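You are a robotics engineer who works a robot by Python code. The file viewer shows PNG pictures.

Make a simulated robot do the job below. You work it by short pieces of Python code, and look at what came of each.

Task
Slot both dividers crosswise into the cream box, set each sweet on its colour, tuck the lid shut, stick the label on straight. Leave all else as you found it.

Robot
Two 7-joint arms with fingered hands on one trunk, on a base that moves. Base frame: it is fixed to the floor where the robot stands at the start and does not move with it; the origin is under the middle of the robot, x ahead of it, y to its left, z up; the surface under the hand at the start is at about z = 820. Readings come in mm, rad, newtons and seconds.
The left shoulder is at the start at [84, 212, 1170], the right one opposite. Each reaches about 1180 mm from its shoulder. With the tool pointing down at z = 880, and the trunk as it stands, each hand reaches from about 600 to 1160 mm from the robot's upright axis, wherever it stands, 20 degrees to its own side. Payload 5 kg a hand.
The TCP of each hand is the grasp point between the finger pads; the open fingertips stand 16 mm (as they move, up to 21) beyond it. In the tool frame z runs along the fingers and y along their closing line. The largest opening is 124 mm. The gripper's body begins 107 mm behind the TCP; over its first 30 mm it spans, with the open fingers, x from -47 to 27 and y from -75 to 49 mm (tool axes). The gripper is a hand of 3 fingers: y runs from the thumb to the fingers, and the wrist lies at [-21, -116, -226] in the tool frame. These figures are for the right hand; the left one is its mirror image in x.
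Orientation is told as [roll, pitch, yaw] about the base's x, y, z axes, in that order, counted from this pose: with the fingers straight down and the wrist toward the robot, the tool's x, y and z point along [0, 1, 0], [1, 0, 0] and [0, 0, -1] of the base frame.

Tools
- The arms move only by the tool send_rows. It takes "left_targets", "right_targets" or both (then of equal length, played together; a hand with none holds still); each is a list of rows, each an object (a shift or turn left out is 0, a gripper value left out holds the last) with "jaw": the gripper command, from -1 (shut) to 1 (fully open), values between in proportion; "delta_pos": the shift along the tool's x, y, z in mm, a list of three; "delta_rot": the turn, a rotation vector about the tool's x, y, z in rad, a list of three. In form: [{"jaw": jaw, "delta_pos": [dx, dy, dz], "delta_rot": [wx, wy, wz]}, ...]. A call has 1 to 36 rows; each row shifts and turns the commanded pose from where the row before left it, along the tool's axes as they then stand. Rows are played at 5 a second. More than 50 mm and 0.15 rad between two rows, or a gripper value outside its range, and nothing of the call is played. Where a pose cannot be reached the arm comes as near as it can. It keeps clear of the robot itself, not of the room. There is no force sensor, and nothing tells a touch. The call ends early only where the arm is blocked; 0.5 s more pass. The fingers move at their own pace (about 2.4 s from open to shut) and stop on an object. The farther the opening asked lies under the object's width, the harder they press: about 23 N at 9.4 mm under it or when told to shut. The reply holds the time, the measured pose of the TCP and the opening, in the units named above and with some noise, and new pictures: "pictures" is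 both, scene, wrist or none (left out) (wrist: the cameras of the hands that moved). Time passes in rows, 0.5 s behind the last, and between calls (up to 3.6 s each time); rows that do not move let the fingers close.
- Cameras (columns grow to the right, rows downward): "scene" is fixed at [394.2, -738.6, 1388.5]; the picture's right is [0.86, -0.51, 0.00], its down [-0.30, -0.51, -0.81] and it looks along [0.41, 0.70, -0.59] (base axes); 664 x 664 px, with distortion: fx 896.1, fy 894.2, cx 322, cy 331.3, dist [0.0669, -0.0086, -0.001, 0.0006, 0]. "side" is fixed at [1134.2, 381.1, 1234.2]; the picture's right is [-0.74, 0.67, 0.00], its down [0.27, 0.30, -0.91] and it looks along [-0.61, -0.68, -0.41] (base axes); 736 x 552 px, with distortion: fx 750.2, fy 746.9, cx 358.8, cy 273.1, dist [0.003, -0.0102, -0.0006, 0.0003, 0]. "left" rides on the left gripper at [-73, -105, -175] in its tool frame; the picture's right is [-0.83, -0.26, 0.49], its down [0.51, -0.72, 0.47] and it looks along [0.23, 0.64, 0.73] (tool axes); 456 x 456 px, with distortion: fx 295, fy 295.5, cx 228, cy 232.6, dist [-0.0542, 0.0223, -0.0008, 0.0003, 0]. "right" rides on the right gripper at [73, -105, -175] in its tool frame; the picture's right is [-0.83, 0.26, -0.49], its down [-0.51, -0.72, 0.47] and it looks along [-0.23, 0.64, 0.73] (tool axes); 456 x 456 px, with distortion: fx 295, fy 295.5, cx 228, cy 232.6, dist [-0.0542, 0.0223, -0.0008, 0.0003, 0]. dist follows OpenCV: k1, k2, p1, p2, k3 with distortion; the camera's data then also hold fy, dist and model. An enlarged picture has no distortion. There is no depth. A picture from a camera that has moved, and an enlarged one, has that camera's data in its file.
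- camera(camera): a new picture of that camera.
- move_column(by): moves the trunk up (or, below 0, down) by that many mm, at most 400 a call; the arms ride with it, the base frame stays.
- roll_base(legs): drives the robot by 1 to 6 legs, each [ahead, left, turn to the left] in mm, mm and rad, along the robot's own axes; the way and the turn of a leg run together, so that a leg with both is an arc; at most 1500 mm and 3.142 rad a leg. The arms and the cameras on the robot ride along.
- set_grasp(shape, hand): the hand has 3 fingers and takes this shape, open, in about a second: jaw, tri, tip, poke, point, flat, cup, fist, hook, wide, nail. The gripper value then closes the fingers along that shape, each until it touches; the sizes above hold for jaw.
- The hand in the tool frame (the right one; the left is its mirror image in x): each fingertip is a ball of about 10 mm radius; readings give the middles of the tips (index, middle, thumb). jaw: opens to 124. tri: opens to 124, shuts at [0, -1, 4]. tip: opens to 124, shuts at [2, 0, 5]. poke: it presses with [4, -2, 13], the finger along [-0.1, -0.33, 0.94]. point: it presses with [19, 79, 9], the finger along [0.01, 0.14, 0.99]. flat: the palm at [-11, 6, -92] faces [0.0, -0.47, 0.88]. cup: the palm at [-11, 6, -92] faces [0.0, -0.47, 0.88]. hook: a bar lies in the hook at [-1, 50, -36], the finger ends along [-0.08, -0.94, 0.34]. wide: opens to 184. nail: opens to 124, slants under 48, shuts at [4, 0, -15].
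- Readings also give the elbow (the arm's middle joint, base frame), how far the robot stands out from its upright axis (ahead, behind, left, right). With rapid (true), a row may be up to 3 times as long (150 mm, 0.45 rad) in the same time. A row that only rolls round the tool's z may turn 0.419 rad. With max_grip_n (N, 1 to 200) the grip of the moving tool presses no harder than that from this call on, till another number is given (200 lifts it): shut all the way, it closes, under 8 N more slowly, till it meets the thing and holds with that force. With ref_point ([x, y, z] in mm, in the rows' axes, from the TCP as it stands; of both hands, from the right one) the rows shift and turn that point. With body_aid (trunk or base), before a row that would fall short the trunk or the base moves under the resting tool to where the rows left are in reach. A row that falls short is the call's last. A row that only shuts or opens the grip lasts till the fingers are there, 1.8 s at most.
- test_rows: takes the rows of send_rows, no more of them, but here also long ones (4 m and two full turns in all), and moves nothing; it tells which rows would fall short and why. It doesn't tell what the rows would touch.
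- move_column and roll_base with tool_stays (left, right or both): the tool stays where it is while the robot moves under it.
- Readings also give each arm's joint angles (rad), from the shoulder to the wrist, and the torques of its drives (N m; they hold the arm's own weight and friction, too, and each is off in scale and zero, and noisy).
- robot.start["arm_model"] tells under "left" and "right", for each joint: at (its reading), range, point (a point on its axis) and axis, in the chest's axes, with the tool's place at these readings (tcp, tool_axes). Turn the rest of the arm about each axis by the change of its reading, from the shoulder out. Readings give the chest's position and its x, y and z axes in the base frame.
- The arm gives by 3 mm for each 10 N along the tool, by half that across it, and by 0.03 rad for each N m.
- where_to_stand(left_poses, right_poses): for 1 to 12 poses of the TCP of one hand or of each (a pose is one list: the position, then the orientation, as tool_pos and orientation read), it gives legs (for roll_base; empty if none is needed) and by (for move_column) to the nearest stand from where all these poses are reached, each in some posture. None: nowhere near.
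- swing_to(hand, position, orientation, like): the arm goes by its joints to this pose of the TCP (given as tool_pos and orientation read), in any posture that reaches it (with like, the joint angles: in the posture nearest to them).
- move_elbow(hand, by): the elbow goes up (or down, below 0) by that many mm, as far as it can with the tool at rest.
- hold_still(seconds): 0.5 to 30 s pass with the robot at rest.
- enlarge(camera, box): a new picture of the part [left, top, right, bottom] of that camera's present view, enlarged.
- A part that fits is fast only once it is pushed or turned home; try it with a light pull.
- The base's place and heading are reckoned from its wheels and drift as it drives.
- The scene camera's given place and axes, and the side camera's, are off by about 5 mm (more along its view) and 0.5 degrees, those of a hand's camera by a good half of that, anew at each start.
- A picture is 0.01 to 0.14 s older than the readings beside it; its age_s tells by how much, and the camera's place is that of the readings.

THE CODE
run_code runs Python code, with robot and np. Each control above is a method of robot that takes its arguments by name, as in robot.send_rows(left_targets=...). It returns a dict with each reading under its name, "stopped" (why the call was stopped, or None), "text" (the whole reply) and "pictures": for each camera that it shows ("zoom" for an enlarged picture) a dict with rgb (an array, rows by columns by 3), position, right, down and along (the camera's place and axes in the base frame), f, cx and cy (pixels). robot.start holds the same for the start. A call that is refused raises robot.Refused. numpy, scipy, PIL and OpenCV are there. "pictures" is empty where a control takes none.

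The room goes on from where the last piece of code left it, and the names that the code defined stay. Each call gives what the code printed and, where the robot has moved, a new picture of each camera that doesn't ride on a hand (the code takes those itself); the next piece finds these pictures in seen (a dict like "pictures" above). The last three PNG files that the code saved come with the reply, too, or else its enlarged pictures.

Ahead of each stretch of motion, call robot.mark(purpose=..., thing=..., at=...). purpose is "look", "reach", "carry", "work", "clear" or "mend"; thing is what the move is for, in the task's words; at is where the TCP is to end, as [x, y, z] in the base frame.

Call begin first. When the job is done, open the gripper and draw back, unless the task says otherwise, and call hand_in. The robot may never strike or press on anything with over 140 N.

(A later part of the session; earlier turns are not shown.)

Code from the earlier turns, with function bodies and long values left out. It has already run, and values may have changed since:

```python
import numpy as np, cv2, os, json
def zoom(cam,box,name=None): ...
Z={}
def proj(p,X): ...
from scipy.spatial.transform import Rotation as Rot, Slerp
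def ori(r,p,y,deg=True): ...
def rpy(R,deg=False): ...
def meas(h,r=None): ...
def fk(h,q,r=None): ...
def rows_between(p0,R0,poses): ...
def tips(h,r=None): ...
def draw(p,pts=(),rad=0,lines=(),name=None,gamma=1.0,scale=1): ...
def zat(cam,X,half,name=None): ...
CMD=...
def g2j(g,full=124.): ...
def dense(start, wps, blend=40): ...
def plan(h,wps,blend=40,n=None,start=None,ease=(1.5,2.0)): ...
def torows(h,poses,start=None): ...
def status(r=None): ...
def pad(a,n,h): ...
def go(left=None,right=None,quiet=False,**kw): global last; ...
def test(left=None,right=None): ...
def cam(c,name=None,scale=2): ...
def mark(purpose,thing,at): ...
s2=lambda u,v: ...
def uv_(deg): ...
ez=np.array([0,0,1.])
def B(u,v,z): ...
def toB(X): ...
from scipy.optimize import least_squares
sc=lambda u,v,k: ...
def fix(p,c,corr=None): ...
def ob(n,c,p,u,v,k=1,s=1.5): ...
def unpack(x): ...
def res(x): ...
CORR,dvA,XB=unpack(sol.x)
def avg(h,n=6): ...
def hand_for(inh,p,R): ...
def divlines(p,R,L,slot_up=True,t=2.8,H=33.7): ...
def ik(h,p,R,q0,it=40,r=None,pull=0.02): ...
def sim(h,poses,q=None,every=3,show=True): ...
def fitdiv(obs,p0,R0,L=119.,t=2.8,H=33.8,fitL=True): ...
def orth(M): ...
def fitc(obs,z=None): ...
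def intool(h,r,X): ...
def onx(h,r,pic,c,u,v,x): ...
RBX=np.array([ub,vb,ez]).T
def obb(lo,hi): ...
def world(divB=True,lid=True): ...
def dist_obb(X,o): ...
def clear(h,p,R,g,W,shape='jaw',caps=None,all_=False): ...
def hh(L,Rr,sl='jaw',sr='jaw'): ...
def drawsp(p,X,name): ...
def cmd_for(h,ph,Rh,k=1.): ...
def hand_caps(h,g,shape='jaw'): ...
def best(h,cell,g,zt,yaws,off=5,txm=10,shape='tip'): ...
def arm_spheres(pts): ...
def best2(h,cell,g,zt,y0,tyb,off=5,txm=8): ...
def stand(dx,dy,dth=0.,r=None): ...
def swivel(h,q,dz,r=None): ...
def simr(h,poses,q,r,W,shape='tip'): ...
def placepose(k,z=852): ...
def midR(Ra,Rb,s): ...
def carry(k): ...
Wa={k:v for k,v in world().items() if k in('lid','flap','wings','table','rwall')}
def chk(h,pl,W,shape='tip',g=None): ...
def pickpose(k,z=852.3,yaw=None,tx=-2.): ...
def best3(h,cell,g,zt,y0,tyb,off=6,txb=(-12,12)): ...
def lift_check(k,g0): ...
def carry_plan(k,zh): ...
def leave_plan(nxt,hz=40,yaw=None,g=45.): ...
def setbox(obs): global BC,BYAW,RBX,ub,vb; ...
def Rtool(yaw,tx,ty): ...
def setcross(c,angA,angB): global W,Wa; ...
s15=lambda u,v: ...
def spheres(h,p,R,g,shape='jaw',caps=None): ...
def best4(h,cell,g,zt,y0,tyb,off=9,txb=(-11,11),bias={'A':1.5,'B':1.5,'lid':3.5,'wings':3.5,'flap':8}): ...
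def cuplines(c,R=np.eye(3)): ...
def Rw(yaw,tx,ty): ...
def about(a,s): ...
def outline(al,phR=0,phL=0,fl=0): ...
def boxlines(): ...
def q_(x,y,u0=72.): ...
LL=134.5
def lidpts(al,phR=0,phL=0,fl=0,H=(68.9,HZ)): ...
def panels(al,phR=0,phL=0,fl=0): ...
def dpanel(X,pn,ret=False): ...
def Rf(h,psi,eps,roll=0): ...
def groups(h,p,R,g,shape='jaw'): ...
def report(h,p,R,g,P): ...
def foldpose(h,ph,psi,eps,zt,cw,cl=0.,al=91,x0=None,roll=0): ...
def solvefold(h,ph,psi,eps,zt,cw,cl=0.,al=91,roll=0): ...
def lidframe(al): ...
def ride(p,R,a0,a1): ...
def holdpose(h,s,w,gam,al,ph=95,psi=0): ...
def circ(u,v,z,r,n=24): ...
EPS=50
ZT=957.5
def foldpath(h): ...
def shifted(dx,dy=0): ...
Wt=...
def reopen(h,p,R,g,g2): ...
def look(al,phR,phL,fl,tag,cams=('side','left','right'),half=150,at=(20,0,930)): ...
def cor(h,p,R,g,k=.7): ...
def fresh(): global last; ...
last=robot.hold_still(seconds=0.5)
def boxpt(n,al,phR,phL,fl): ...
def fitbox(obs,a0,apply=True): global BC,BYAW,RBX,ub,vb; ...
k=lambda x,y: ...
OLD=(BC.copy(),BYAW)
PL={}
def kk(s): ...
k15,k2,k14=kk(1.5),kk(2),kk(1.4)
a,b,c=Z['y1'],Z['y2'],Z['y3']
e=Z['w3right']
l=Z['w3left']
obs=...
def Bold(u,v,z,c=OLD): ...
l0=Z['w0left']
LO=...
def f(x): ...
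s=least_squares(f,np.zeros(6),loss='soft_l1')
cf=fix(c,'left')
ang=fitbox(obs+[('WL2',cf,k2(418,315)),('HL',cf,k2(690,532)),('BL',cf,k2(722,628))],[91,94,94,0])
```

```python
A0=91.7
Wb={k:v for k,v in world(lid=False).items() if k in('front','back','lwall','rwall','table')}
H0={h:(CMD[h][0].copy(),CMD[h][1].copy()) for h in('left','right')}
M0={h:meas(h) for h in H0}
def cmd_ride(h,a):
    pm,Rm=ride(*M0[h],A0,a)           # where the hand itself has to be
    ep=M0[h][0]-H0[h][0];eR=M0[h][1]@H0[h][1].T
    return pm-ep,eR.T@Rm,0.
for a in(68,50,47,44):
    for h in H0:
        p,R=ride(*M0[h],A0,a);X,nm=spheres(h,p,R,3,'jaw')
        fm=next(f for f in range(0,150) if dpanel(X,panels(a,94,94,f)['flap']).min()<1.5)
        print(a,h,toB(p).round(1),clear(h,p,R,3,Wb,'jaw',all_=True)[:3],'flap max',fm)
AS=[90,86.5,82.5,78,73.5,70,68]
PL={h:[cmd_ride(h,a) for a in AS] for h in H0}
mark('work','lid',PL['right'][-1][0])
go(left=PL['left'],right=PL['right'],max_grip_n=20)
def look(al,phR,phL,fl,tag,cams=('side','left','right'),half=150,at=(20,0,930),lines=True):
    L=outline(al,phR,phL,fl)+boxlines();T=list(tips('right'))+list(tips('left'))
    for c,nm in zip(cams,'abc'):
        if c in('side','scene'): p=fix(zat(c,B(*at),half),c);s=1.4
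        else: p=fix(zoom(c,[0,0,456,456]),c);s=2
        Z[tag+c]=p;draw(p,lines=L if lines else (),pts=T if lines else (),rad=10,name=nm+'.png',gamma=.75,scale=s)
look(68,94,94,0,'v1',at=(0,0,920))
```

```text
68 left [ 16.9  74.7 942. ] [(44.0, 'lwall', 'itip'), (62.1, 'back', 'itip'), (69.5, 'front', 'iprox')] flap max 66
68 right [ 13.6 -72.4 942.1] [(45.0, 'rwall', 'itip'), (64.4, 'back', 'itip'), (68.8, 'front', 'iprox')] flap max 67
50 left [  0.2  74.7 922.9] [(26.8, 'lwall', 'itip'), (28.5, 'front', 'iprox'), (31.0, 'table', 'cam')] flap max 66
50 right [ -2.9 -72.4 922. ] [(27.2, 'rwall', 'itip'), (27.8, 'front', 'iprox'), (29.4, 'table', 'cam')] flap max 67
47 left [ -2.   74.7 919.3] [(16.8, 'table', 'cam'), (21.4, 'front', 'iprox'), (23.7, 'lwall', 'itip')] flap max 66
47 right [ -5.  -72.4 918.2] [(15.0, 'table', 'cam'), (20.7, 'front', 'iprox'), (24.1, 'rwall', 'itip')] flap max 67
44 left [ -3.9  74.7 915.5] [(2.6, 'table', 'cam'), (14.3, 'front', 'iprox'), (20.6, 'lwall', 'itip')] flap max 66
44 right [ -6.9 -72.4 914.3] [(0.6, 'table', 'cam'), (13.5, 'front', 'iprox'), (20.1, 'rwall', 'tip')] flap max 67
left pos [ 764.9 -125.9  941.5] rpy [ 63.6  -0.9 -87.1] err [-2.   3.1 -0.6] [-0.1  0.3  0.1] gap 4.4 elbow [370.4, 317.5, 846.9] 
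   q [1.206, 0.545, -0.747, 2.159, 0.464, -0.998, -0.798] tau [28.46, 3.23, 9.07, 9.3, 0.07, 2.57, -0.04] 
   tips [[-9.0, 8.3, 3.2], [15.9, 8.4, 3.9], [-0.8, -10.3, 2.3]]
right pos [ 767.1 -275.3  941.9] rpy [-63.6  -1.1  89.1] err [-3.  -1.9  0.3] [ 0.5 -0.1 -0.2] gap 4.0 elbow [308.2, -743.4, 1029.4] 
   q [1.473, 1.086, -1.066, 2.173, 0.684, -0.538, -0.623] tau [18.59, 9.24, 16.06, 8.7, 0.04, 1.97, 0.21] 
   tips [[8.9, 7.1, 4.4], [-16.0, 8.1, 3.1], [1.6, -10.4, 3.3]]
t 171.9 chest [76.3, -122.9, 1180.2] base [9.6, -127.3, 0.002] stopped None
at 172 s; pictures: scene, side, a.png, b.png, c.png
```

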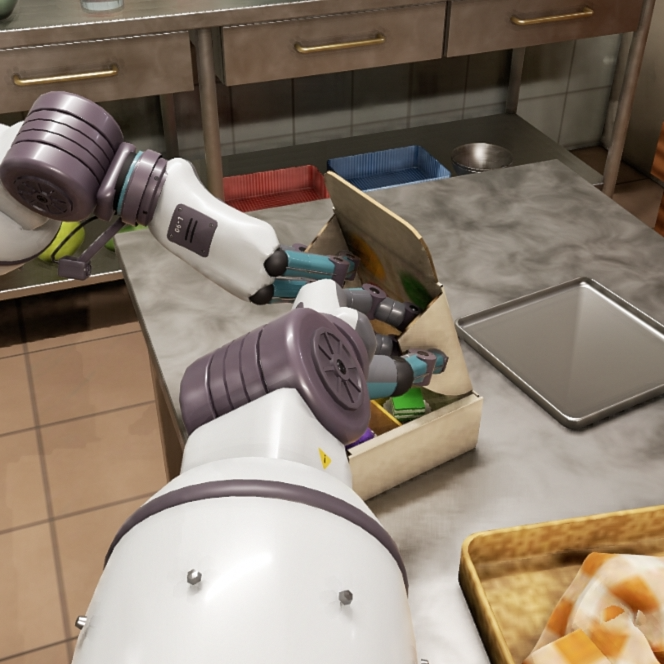

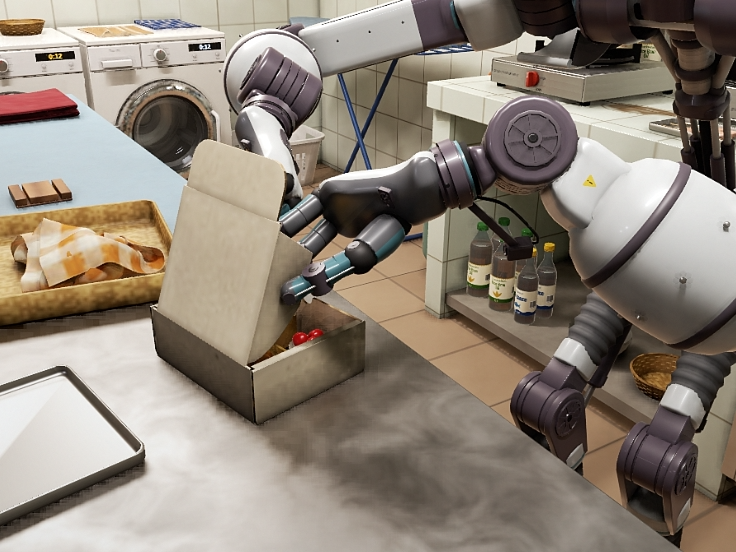

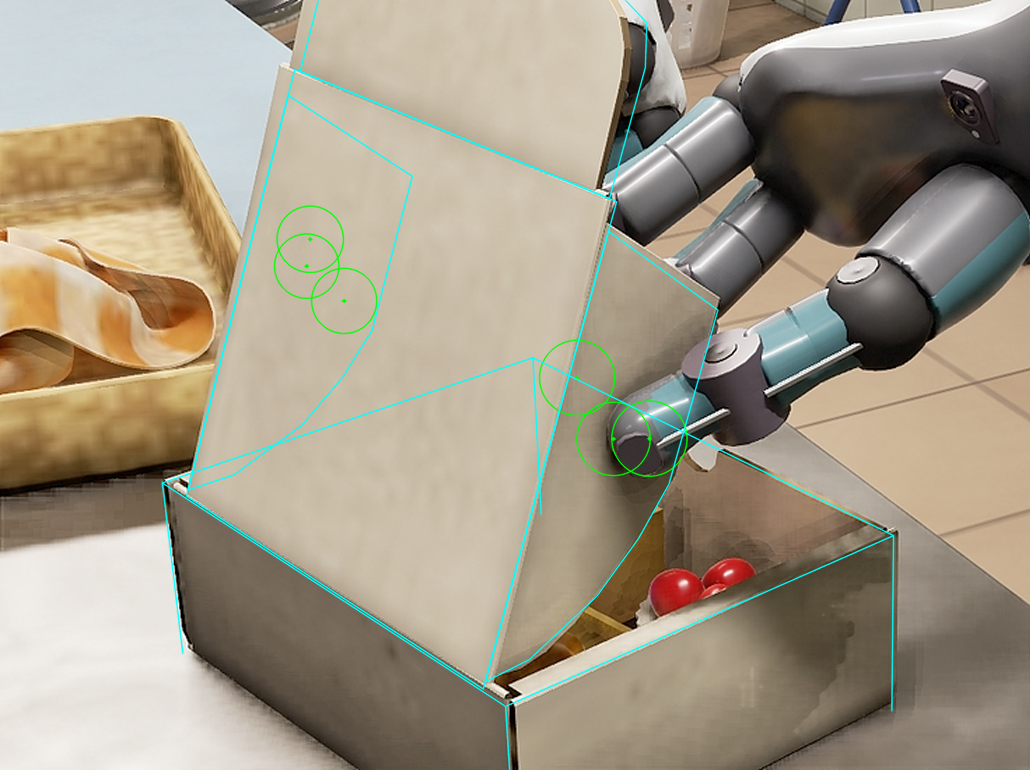

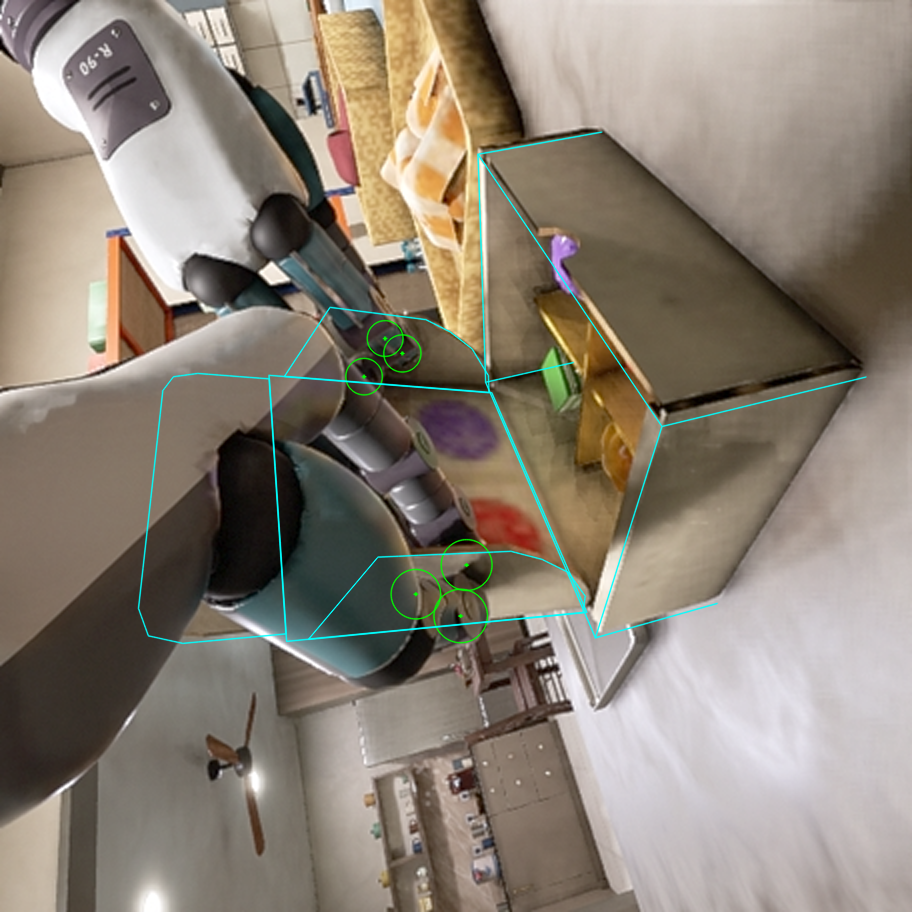

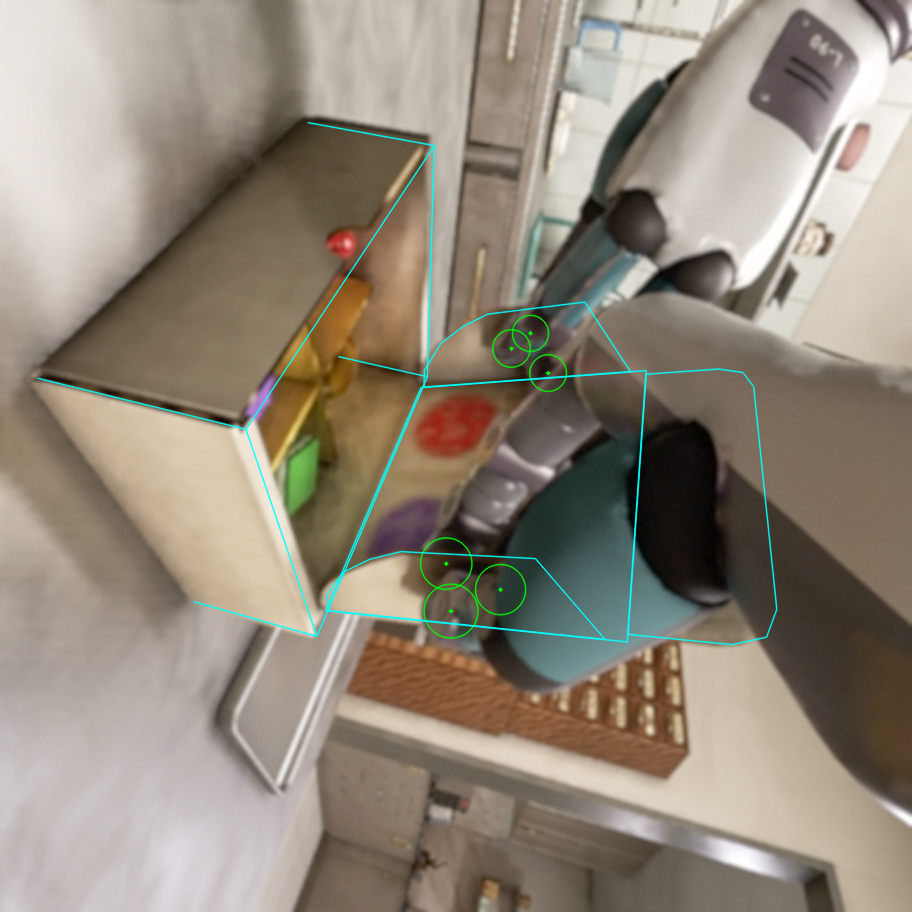

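```python
AS=[66,62,57.5,53,49.5,47,46.5]
PL={h:[cmd_ride(h,a) for a in AS] for h in H0}
for h in PL: chk(h,PL[h],{'table':Wt['table'],'basket':Wa['basket'],'front':Wb['front']},'jaw',3)
mark('work','lid',PL['right'][-1][0])
go(left=PL['left'],right=PL['right'],max_grip_n=20)
look(47,94,94,0,'v2',at=(0,0,915),cams=('side','scene','right'),half=135)
```

```text
hand [66, 57, 46, 36, 28, 22, 20] (20.3, 'front', 'iprox') arm (117, 'table', 6) ik err 0.0 margin 0.32 elbow [282. 312. 789.]
hand [65, 56, 46, 35, 26, 16, 13] (13.3, 'table', 'cam') arm (81, 'table', 6) ik err 0.0 margin 0.31 elbow [ 236. -722.  925.]
left pos [ 745.7 -126.8  919.8] rpy [ 85.4  -1.1 -87.4] err [-2.   2.6  1.1] [ 0.2 -0.1  0.1] gap 4.4 elbow [280.2, 314.7, 787.1] 
   q [0.949, 0.541, -0.737, 2.189, 0.007, -0.637, -0.855] tau [23.03, 4.87, 7.57, 10.33, -0.03, 2.16, -0.02] 
   tips [[-9.0, 8.3, 3.2], [15.9, 8.4, 3.9], [0.0, -10.3, 3.1]]
right pos [ 747.6 -273.5  917.7] rpy [-85.1  -2.1  90.2] err [-3.5  0.3  0.7] [ 0.7 -0.2  0.3] gap 3.1 elbow [233.0, -722.2, 921.1] 
   q [0.963, 0.995, -0.731, 2.194, -0.021, -0.309, -0.475] tau [16.44, 16.36, 13.84, 13.98, -0.16, 1.92, 0.09] 
   tips [[8.9, 7.1, 4.4], [-15.4, 7.7, 3.0], [1.7, -10.5, 2.8]]
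t 173.7 chest [76.3, -123.0, 1180.2] base [9.6, -127.3, 0.002] stopped None
at 174 s; pictures: scene, side, a.png, b.png, c.png
```

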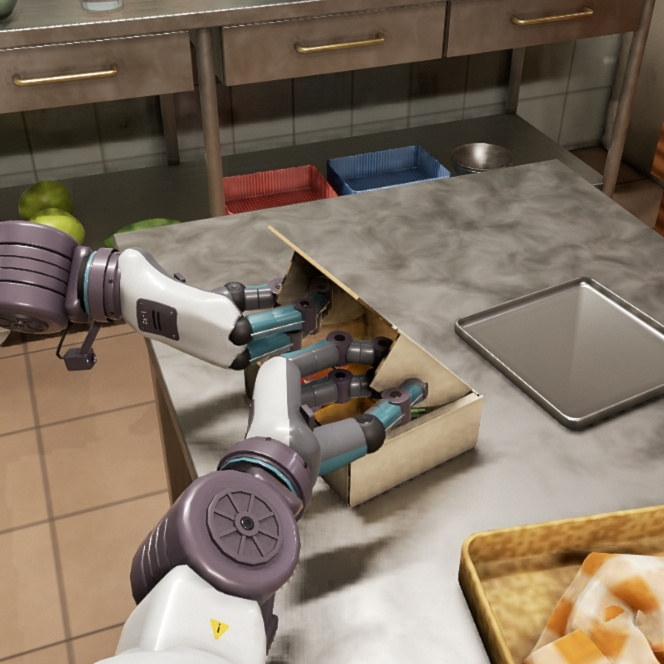

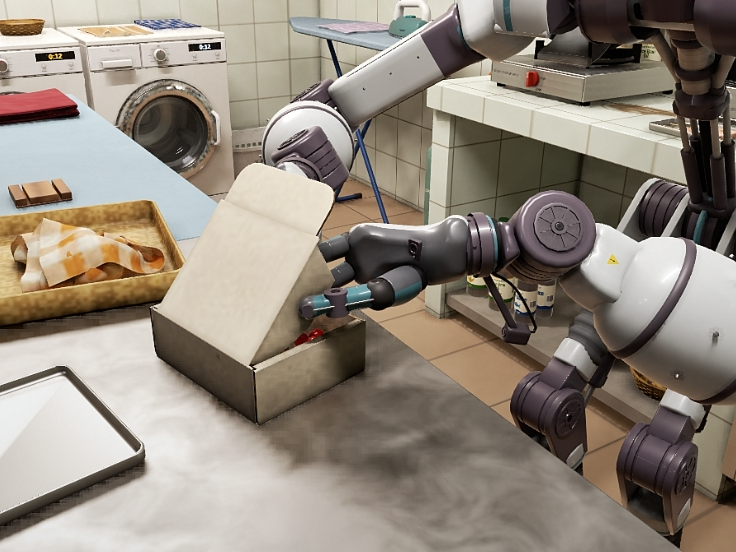

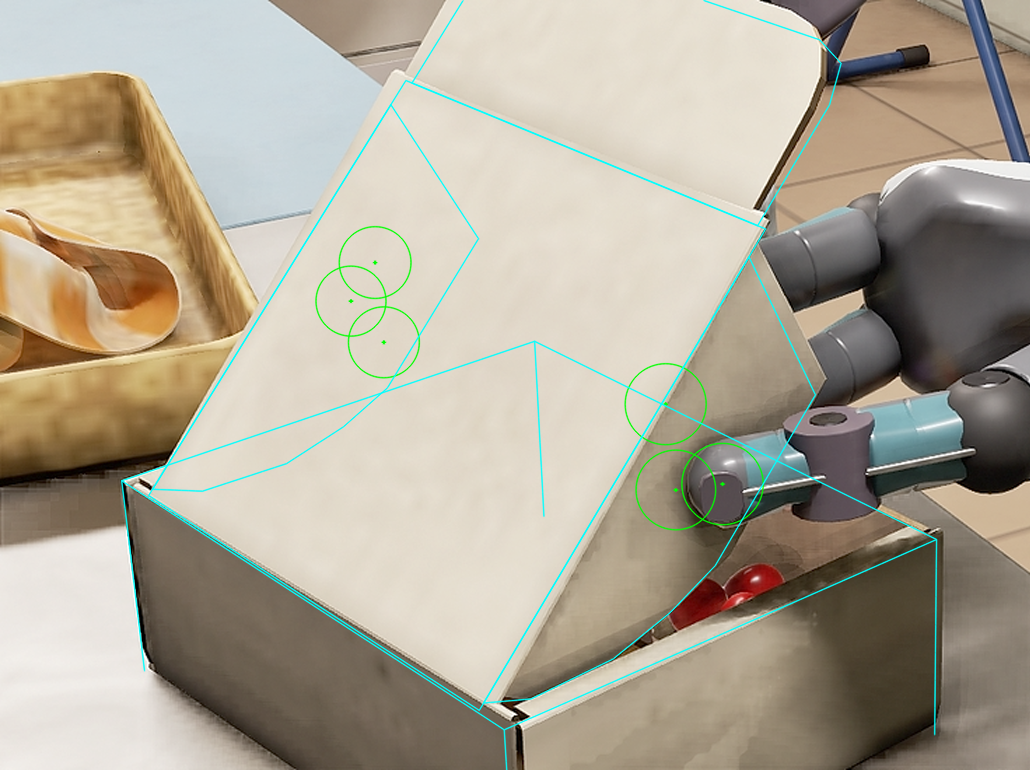

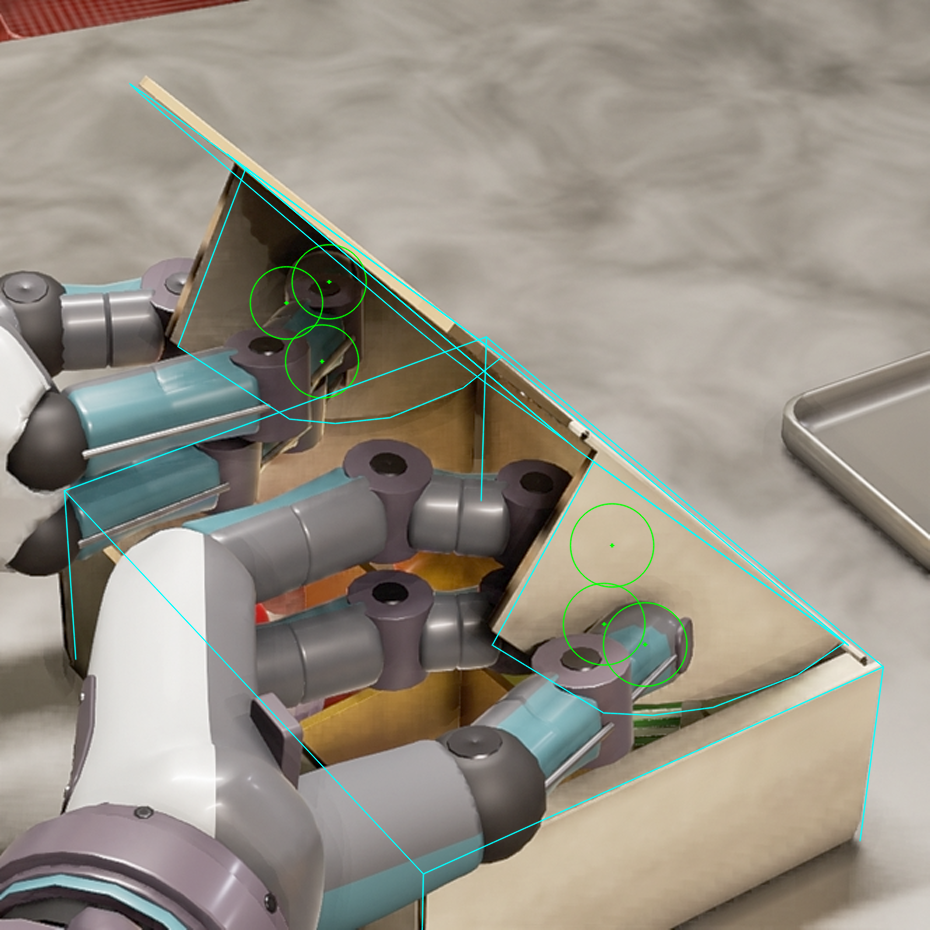

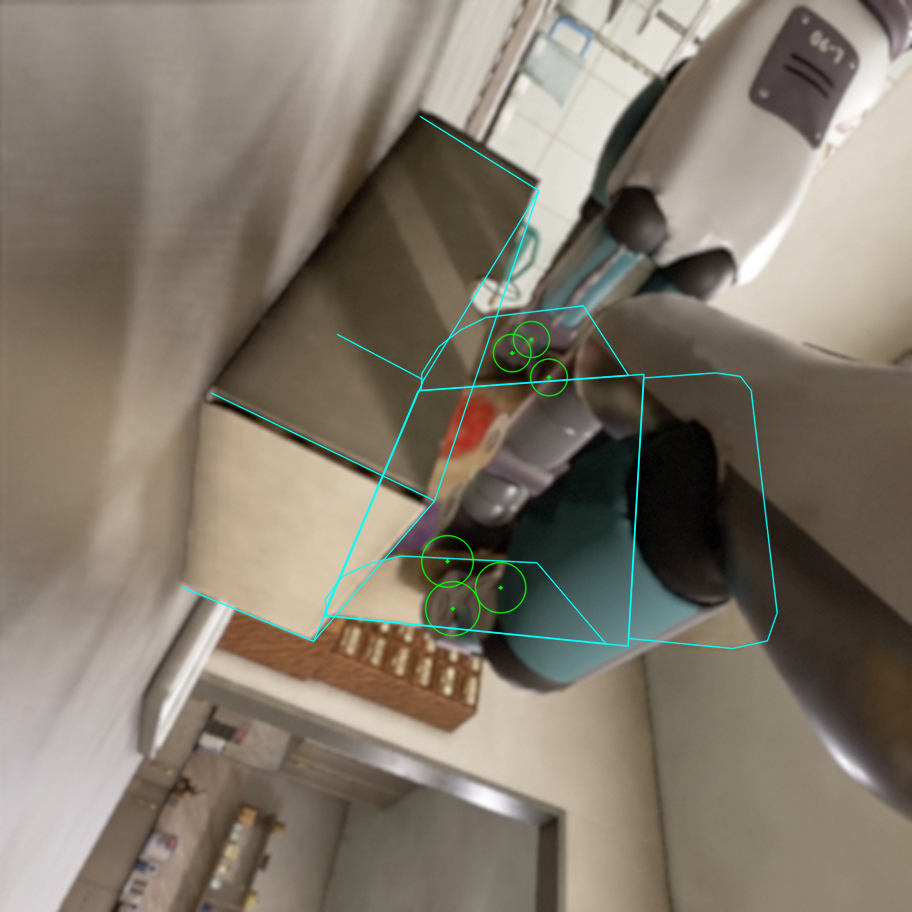

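```python
a,b,e=Z['v2side'],Z['v2scene'],Z['v2right']
ang=fitbox([('BR',a,k14(125,481)),('BRb',a,k14(149,665)),('BL',a,k14(521,723)),('FL',a,k14(941,530)),('CL',a,k14(765,217)),('CR',a,k14(399,73)),('WL1',a,k14(824,380)),
 ('BR',b,k14(880,663)),('BRb',b,k14(857,838)),('CR',b,k14(580,431)),('WR1',b,k14(494,628)),('WL1',b,k14(172,337)),('TL1',b,k14(143,81)),('FR',e,k2(432,497)),('FRb',e,k2(208,398)),('FL',e,k2(538,182)),('FLb',e,k2(421,112))],[48,94,94,0])
AL=ang[0]
Wb={k:v for k,v in world(lid=False).items() if k in('front','back','lwall','rwall','table')}
def flapT(al,fl,r,off=12.2):
    H,es,en,ev=lidpts(al);f=np.radians(fl);d=es*np.cos(f)+en*np.sin(f);n=es*np.sin(f)-en*np.cos(f)
    return H+LL*es+r*d+off*n
def Rpitch(pt,yaw=0):   # y along +u, raised by pt degrees (hand leaning toward the robot)
    t=np.radians(pt);y=np.array([np.cos(t),0,np.sin(t)]);z=np.array([np.sin(t),0,-np.cos(t)])
    return RBX@Rot.from_euler('z',yaw,degrees=True).as_matrix()@np.array([np.cross(y,z),y,z]).T
GF=40.;VF=-8.
def thumbpose(al,fl,r,pt,off=12.2,yaw=0,g=GF):
    T=flapT(al,fl,r,off);T[1]=VF;R=Rpitch(pt,yaw);return (B(*T)-R@np.array([0,-(10+g/2),3.]),R,g)
RH=(*meas('right'),3)
F1=[]
for fl in(0,10,22,34,46,56,64):
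    pt=-14+7*fl/64;r=43.5-11*np.radians(fl-(pt+14));F1.append(thumbpose(AL,fl,r,pt))
    P=panels(AL,92,94,fl);print(fl,round(pt,1),round(r,1),toB(F1[-1][0]).round(1),report('left',*F1[-1],P),hh(F1[-1],RH),'| holder:',round(dpanel(spheres('right',*RH)[0],P['flap']).min(),1))
p0,R0,_=CMD['left'];zt=R0[:,2]
pre=thumbpose(AL,0,43.5,-14,off=34);near=thumbpose(AL,0,43.5,-14,off=14.5)
wp=[(p0-18*zt,R0,17,14),(p0-72*zt+[0,6,6],R0,17,30),(B(-118,72,985),midR(R0,pre[1],.25),GF,45),(B(-75,25,1062),midR(R0,pre[1],.72),GF,45),(pre[0]+[0,0,8],pre[1],GF,40),(near[0],near[1],GF,12)]
LP=[(p0,R0,17.)]+plan('left',wp,blend=[5,30,45,40,15],start=[p0,R0,17.])
LP=[(p,R,17. if g<20 else (g if g>=39.9 else 17+23*np.floor((g-17)/23*3+.5)/3)) for p,R,g in LP]
P=panels(AL,88,88,0)
print(len(LP),[round(min(dpanel(spheres('left',*x)[0],pn).min() for pn in P.values())) for x in LP]);print([round(hh(x,RH)[0]) for x in LP]);print([round(x[2]) for x in LP])
chk('left',LP+F1,{**Wb,'table':Wt['table']},'jaw');sim('left',LP+F1,every=4);test(left=LP+F1);
```

```text
box [ 748.8 -201.7] yaw 2.35 al,phR,phL,fl [48.8 95.9 92.6  0.7] res mm [('BR', [0.1, 0.0]), ('BRb', [-0.3, 1.5]), ('BL', [-0.4, 0.7]), ('FL', [0.5, 0.9]), ('CL', [-0.1, 0.1]), ('CR', [-0.5, -0.3]), ('WL1', [-0.6, 0.3]), ('BR', [-0.5, 0.4]), ('BRb', [-0.5, -0.1]), ('CR', [1.0, 0.9]), ('WR1', [-0.4, 0.3]), ('WL1', [-0.5, -0.1]), ('TL1', [0.5, 0.4]), ('FR', [0.5, 1.5]), ('FRb', [0.4, -0.8]), ('FL', [1.8, 1.1]), ('FLb', [0.6, -1.2])]
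0 -14.0 43.5 [  -9.3   -8.  1017.4] ttip/flap -0.2 @[-8, 44] (56.2, 'itip', 'mdip') | holder: 31.6
10 -12.9 41.8 [ -14.7   -8.  1012.9] ttip/flap -0.2 @[-8, 42] (51.2, 'itip', 'mdip') | holder: 31.4
22 -11.6 39.7 [ -19.7   -8.  1006.7] ttip/flap -0.2 @[-8, 40] (45.1, 'itip', 'mdip') | holder: 31.3
34 -10.3 37.7 [ -23.   -8. 1000.] ttip/flap -0.2 @[-8, 38] (39.0, 'itip', 'mdip') | holder: 31.3
46 -9.0 35.6 [-24.6  -8.  993.2] ttip/flap -0.2 @[-8, 36]; itip/lid 7.6 @[122, -17] (32.2, 'ttip', 'mprox') | holder: 22.6
56 -7.9 33.9 [-24.8  -8.  987.7] ttip/flap -0.2 @[-8, 34]; itip/lid 4.4 @[118, -17] (26.7, 'ttip', 'mprox') | holder: 15.1
64 -7.0 32.6 [-24.2  -8.  983.6] ttip/flap -0.2 @[-8, 33]; itip/lid 2.4 @[115, -17] (22.7, 'ttip', 'mprox') | holder: 8.9
24 [-1, 0, 0, 3, 20, 34, 36, 30, 23, 19, 15, 12, 12, 10, 12, 15, 21, 30, 21, 18, 22, 14, 5, 2]
[21, 21, 22, 29, 35, 35, 41, 50, 52, 55, 60, 66, 71, 77, 83, 87, 90, 89, 86, 85, 80, 69, 61, 58]
[17, 17, 17, 17, 17, 25, 32, 32, 40, 40, 40, 40, 40, 40, 40, 40, 40, 40, 40, 40, 40, 40, 40, 40]
hand [20, 21, 21, 27, 37, 49, 65, 81, 96, 105, 114, 124, 133, 142, 150, 156, 160, 161, 159, 154, 143, 133, 128, 126, 125, 123, 120, 112, 105, 99, 94] (20.5, 'front', 'iprox') arm (104, 'table', 22) ik err 51.1 margin 0.01 elbow [391. -81. 835.]
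0 [ 747.7 -129.4  918.7] [0.96, 0.53, -0.74, 2.18, 0.01, -0.63, -0.86] elbow [281.8 312.3 789.7] err 0.0 0.000
4 [ 676.  -127.8  935.9] [0.86, 0.54, -0.73, 2.36, -0.05, -0.75, -0.84] elbow [243.8 316.5 775.5] err 0.0 0.000
8 [ 639.  -138.9  987.4] [0.89, 0.14, -0.67, 2.46, -0.22, -1.4, -0.69] elbow [275.1 135.  728.4] err 0.0 0.000
12 [ 651.8 -158.7 1026. ] [1.06, -0.21, -0.58, 2.31, -0.41, -1.85, -0.53] elbow [341.3 -29.7 776.9] err 0.0 0.000
15 [ 672.5 -175.6 1049.5] [1.18, -0.34, -0.47, 2.13, -0.48, -2.0, -0.32] elbow [378.2 -84.9 825.5] err 12.4 0.054
16 [ 683.5 -181.8 1053.6] [1.2, -0.34, -0.44, 2.07, -0.46, -2.0, -0.21] elbow [388.3 -84.  833.7] err 23.5 0.102
17 [ 699.3 -189.  1054.2] [1.24, -0.34, -0.4, 2.0, -0.41, -2.0, -0.09] elbow [400.7 -82.8 844.5] err 32.4 0.138
18 [ 717.2 -195.6 1050.2] [1.28, -0.34, -0.36, 1.91, -0.36, -2.0, 0.03] elbow [413.4 -81.5 856.2] err 39.1 0.163
19 [ 735.5 -202.1 1045.3] [1.32, -0.34, -0.32, 1.81, -0.3, -2.0, 0.15] elbow [426.9 -80.  869.9] err 45.1 0.180
20 [ 750.2 -207.8 1039.3] [1.36, -0.34, -0.28, 1.72, -0.24, -2.0, 0.27] elbow [438.5 -78.7 882.5] err 51.1 0.194
21 [ 748.4 -209.8 1028.7] [1.34, -0.34, -0.28, 1.73, -0.24, -2.0, 0.28] elbow [433.6 -78.7 876.8] err 50.0 0.190
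22 [ 743.3 -210.  1021.4] [1.32, -0.34, -0.29, 1.74, -0.25, -2.0, 0.28] elbow [427.  -79.  869.4] err 49.1 0.189
23 [ 741.5 -210.  1018.9] [1.31, -0.34, -0.29, 1.75, -0.25, -2.0, 0.28] elbow [424.7 -79.1 866.9] err 48.8 0.189
24 [ 739.8 -210.1 1017.4] [1.3, -0.34, -0.29, 1.76, -0.25, -2.0, 0.28] elbow [422.9 -79.1 864.9] err 48.8 0.190
25 [ 734.4 -210.3 1012.9] [1.28, -0.34, -0.3, 1.79, -0.26, -2.0, 0.28] elbow [415.8 -79.6 857.7] err 45.9 0.182
26 [ 729.5 -210.5 1006.7] [1.26, -0.34, -0.32, 1.82, -0.28, -2.0, 0.27] elbow [408.2 -80.  850.2] err 41.9 0.169
27 [ 726.2 -210.7 1000. ] [1.24, -0.34, -0.33, 1.84, -0.29, -2.0, 0.27] elbow [401.7 -80.4 844.1] err 37.4 0.153
28 [ 724.6 -210.7  993.2] [1.22, -0.34, -0.34, 1.86, -0.31, -2.0, 0.27] elbow [396.5 -80.7 839.4] err 32.4 0.134
29 [ 724.4 -210.7  987.7] [1.21, -0.34, -0.34, 1.87, -0.32, -2.0, 0.27] elbow [393.2 -80.9 836.5] err 28.1 0.116
30 [ 725.  -210.7  983.6] [1.21, -0.34, -0.35, 1.87, -0.33, -2.0, 0.27] elbow [391.3 -81.  834.9] err 24.6 0.102
31 rows: every row is in reach
left fingertips at the last pose, as now bent (base frame): [[731.0, -218.0, 979.0], [731.0, -192.0, 978.0], [713.0, -209.0, 982.0]]
at 174 s; pictures: scene, side
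```

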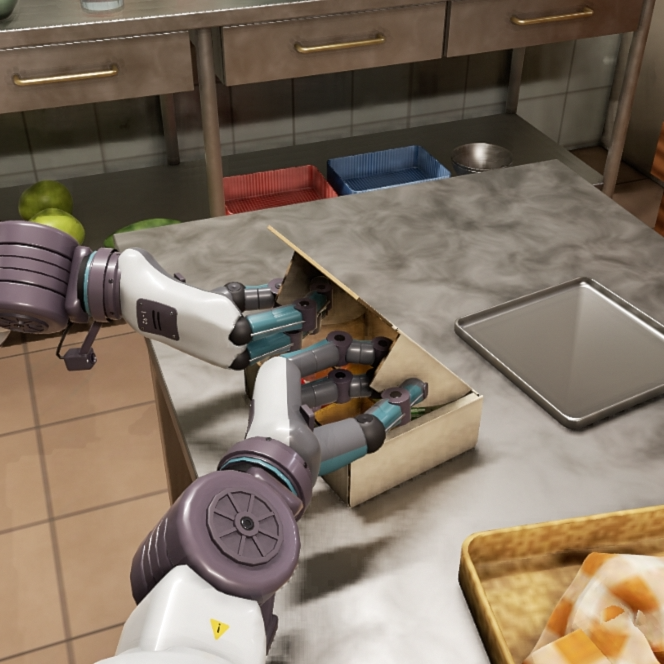

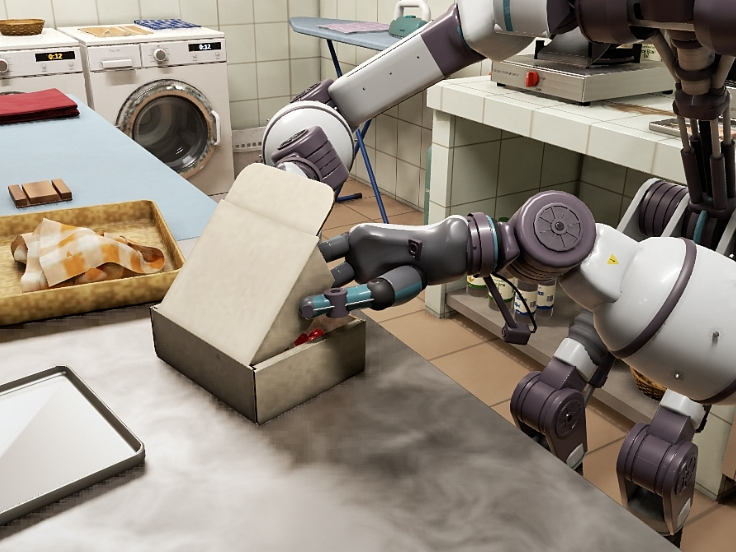

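```python
def Rpitch(pt,yaw=0):
    R=Rot.from_euler('z',yaw,degrees=True).as_matrix()@np.array([[0,1,0],[1,0,0],[0,0,-1.]]).T
    return RBX@Rot.from_euler('y',-pt,degrees=True).as_matrix()@R
def mkflap(yaw,g,pt0,pt1):
    F1=[]
    for fl in(0,10,22,34,46,57,67):
        pt=pt0+(pt1-pt0)*fl/67;r=43.5-11*np.radians(fl-(pt-pt0));F1.append(thumbpose(AL,fl,r,pt,yaw=yaw,g=g))
    pre=thumbpose(AL,0,43.5,pt0,off=34,yaw=yaw,g=g);near=thumbpose(AL,0,43.5,pt0,off=14.5,yaw=yaw,g=g)
    Ra=Rf('left',3,22);Rb=Rf('left',0,58)
    wp=[(p0-18*zt,R0,17,14),(p0-66*zt+[0,8,8],Rf('left',2,9),17,30),(B(-106,84,985),Rf('left',3,34),g,45),(B(-70,50,1058),midR(Rb,pre[1],.3),g,45),(pre[0]+[0,0,10],pre[1],g,40),(near[0],near[1],g,12)]
    LP=[(p0,R0,17.)]+plan('left',wp,blend=[5,30,45,40,15],start=[p0,R0,17.])
    LP=[(p,R,17. if x<20 else (g if x>=g-.1 else 17+(g-17)*np.floor((x-17)/(g-17)*3+.5)/3)) for p,R,x in LP]
    return LP,F1
for yaw,g,pt0,pt1 in[(0,40,-8,-7),(-25,46,-8,-7),(-40,56,-8,-7),(-40,56,0,-5)]:
    LP,F1=mkflap(yaw,g,pt0,pt1);P=panels(AL,88,88,0)
    print('yaw',yaw,len(LP),[round(min(dpanel(spheres('left',*x)[0],pn).min() for pn in P.values())) for x in LP],min(hh(x,RH) for x in LP+F1))
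    print('   ',report('left',*F1[0],P),'|',report('left',*F1[-1],panels(AL,92,94,67)))
    q,w,e,m,o=simr('left',LP+F1,np.array(last['left_joint angles']),last,{'table':Wt['table']});print('   ',w,e,m,np.round(q,2).tolist(),[x[1][3].round().tolist() for x in o[::6]])
```

```text
yaw 0 26 [-1, 0, 0, 4, 17, 33, 35, 28, 20, 12, 8, 11, 13, 14, 16, 21, 22, 19, 17, 17, 19, 22, 23, 13, 5, 2] (20.6, 'mprox', 'mprox')
    ttip/flap -0.2 @[-8, 44] | ttip/flap -0.2 @[-8, 31]; itip/lid 2.7 @[113, -17]
    (117, 'table', 0) 0.0 0.01 [1.83, 0.31, -1.11, 1.84, 0.82, -1.88, 1.26] [[282.0, 312.0, 790.0], [336.0, 343.0, 844.0], [474.0, 215.0, 907.0], [522.0, 159.0, 967.0], [547.0, 175.0, 1042.0], [543.0, 197.0, 1046.0]]
yaw -25 24 [-1, 0, 0, 4, 16, 32, 36, 29, 21, 13, 9, 11, 15, 15, 18, 22, 19, 18, 19, 23, 23, 13, 5, 2] (19.1, 'itip', 'mdip')
    ttip/flap -0.2 @[-8, 44] | ttip/flap -0.2 @[-8, 31]; itip/lid 0.3 @[115, -43]
    (117, 'table', 0) 0.0 0.07 [1.59, 0.21, -0.8, 1.83, 0.73, -1.83, 0.69] [[282.0, 312.0, 790.0], [332.0, 343.0, 841.0], [477.0, 226.0, 918.0], [521.0, 141.0, 961.0], [523.0, 135.0, 962.0], [513.0, 163.0, 950.0]]
yaw -40 23 [-1, 0, 0, 4, 16, 32, 37, 32, 24, 15, 9, 11, 16, 15, 18, 21, 18, 19, 22, 23, 13, 5, 2] (20.3, 'mtip', 'mdip')
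    ttip/flap -0.2 @[-8, 44] | ttip/flap -0.2 @[-8, 31]; itip/lid -1.9 @[118, -63]; itip/wR 5.8 @[118, 0]
    (117, 'table', 0) 0.0 0.09 [1.59, 0.21, -0.78, 1.79, 0.86, -1.73, 0.46] [[282.0, 312.0, 790.0], [326.0, 344.0, 838.0], [476.0, 236.0, 921.0], [526.0, 138.0, 970.0], [521.0, 147.0, 961.0]]
yaw -40 22 [-1, 0, 0, 4, 17, 32, 37, 31, 23, 14, 10, 13, 16, 18, 22, 18, 18, 22, 23, 13, 5, 2] (20.6, 'mprox', 'mprox')
    ttip/flap -0.2 @[-8, 43] | ttip/flap -0.2 @[-8, 30]; itip/lid 0.5 @[119, -63]; itip/wR 7.4 @[119, 0]
    (117, 'table', 0) 0.0 0.09 [1.56, 0.19, -0.75, 1.81, 0.81, -1.75, 0.42] [[282.0, 312.0, 790.0], [328.0, 344.0, 839.0], [478.0, 231.0, 922.0], [521.0, 129.0, 958.0], [511.0, 148.0, 943.0]]
at 174 s; pictures: none, as the robot has not moved
```

```python
VF=-2.;YF=-25;GF=48.
def thumbpose(al,fl,r,pt,off=12.2,yaw=YF,g=GF):
    T=flapT(al,fl,r,off);T[1]=VF;R=Rpitch(pt,yaw);return (B(*T)-R@np.array([0,-(10+g/2),3.]),R,g)
LP,F1=mkflap(YF,GF,-4,-5)
q,w,e,m,o=simr('left',LP+F1,np.array(last['left_joint angles']),last,{'table':Wt['table']});print(w,e,m,report('left',*F1[-1],panels(AL,92,94,67)))
P=panels(AL,88,88,0);print([round(min(dpanel(spheres('left',*x)[0],pn).min() for pn in P.values())) for x in LP],min(hh(x,RH) for x in LP+F1))
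t=test(left=LP+F1)
if 'every row' in t['text']:
    mark('clear','lid',LP[4][0]);
    mark('reach','lid',LP[-1][0])
    go(left=LP,max_grip_n=20)
    look(AL,94,90,0,'v3',at=(0,0,945),cams=('side','scene','left'),half=150)
    print([toB(t).round(1).tolist() for t in tips('left')],flapT(AL,0,43.5,14.5).round(1))
```

```text
(117, 'table', 0) 0.0 0.08 ttip/flap -0.2 @[-2, 30]; itip/lid 3.4 @[115, -38]
[-1, 0, 0, 4, 18, 35, 35, 27, 19, 11, 10, 15, 15, 17, 22, 19, 17, 18, 22, 23, 14, 5, 2] (20.7, 'mprox', 'mprox')
30 rows: every row is in reach
left fingertips at the last pose, as now bent (base frame): [[730.0, -229.0, 979.0], [741.0, -206.0, 977.0], [717.0, -214.0, 981.0]]
left pos [ 739.8 -217.4 1024.5] rpy [ -1.5   3.6 -22.8] err [-3.2  1.   0.4] [ 0.1 -0.1 -0.1] gap 46.7 elbow [529.8, 183.9, 996.4] 
   q [1.698, 0.25, -0.848, 1.826, 0.796, -1.796, 0.719] tau [39.48, -2.67, 11.43, 2.77, -0.38, 1.17, -0.18] 
   tips [[-9.4, 32.9, 5.1], [15.8, 33.0, 5.2], [-0.2, -34.0, 3.4]]
right pos [ 746.7 -273.7  917. ] rpy [-85.2  -1.9  90.1] err [-4.4  0.1  0. ] [ 0.5 -0.2  0.3] gap 3.4 elbow [231.7, -717.9, 920.6] 
   q [0.96, 0.995, -0.73, 2.194, -0.024, -0.307, -0.478] tau [16.39, 17.33, 14.47, 11.67, -0.25, 0.92, 0.01] 
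   tips [[7.9, 7.2, 3.5], [-15.3, 9.5, 5.0], [0.7, -9.4, 1.2]]
t 179.7 chest [76.3, -122.9, 1180.5] base [9.6, -127.3, 0.002] stopped None
[[15.7, -37.7, 1017.6], [26.5, -15.0, 1016.8], [-40.7, -1.0, 1023.2]] [ -37.4    0.  1023.3]
at 180 s; pictures: scene, side, a.png, b.png, c.png
```

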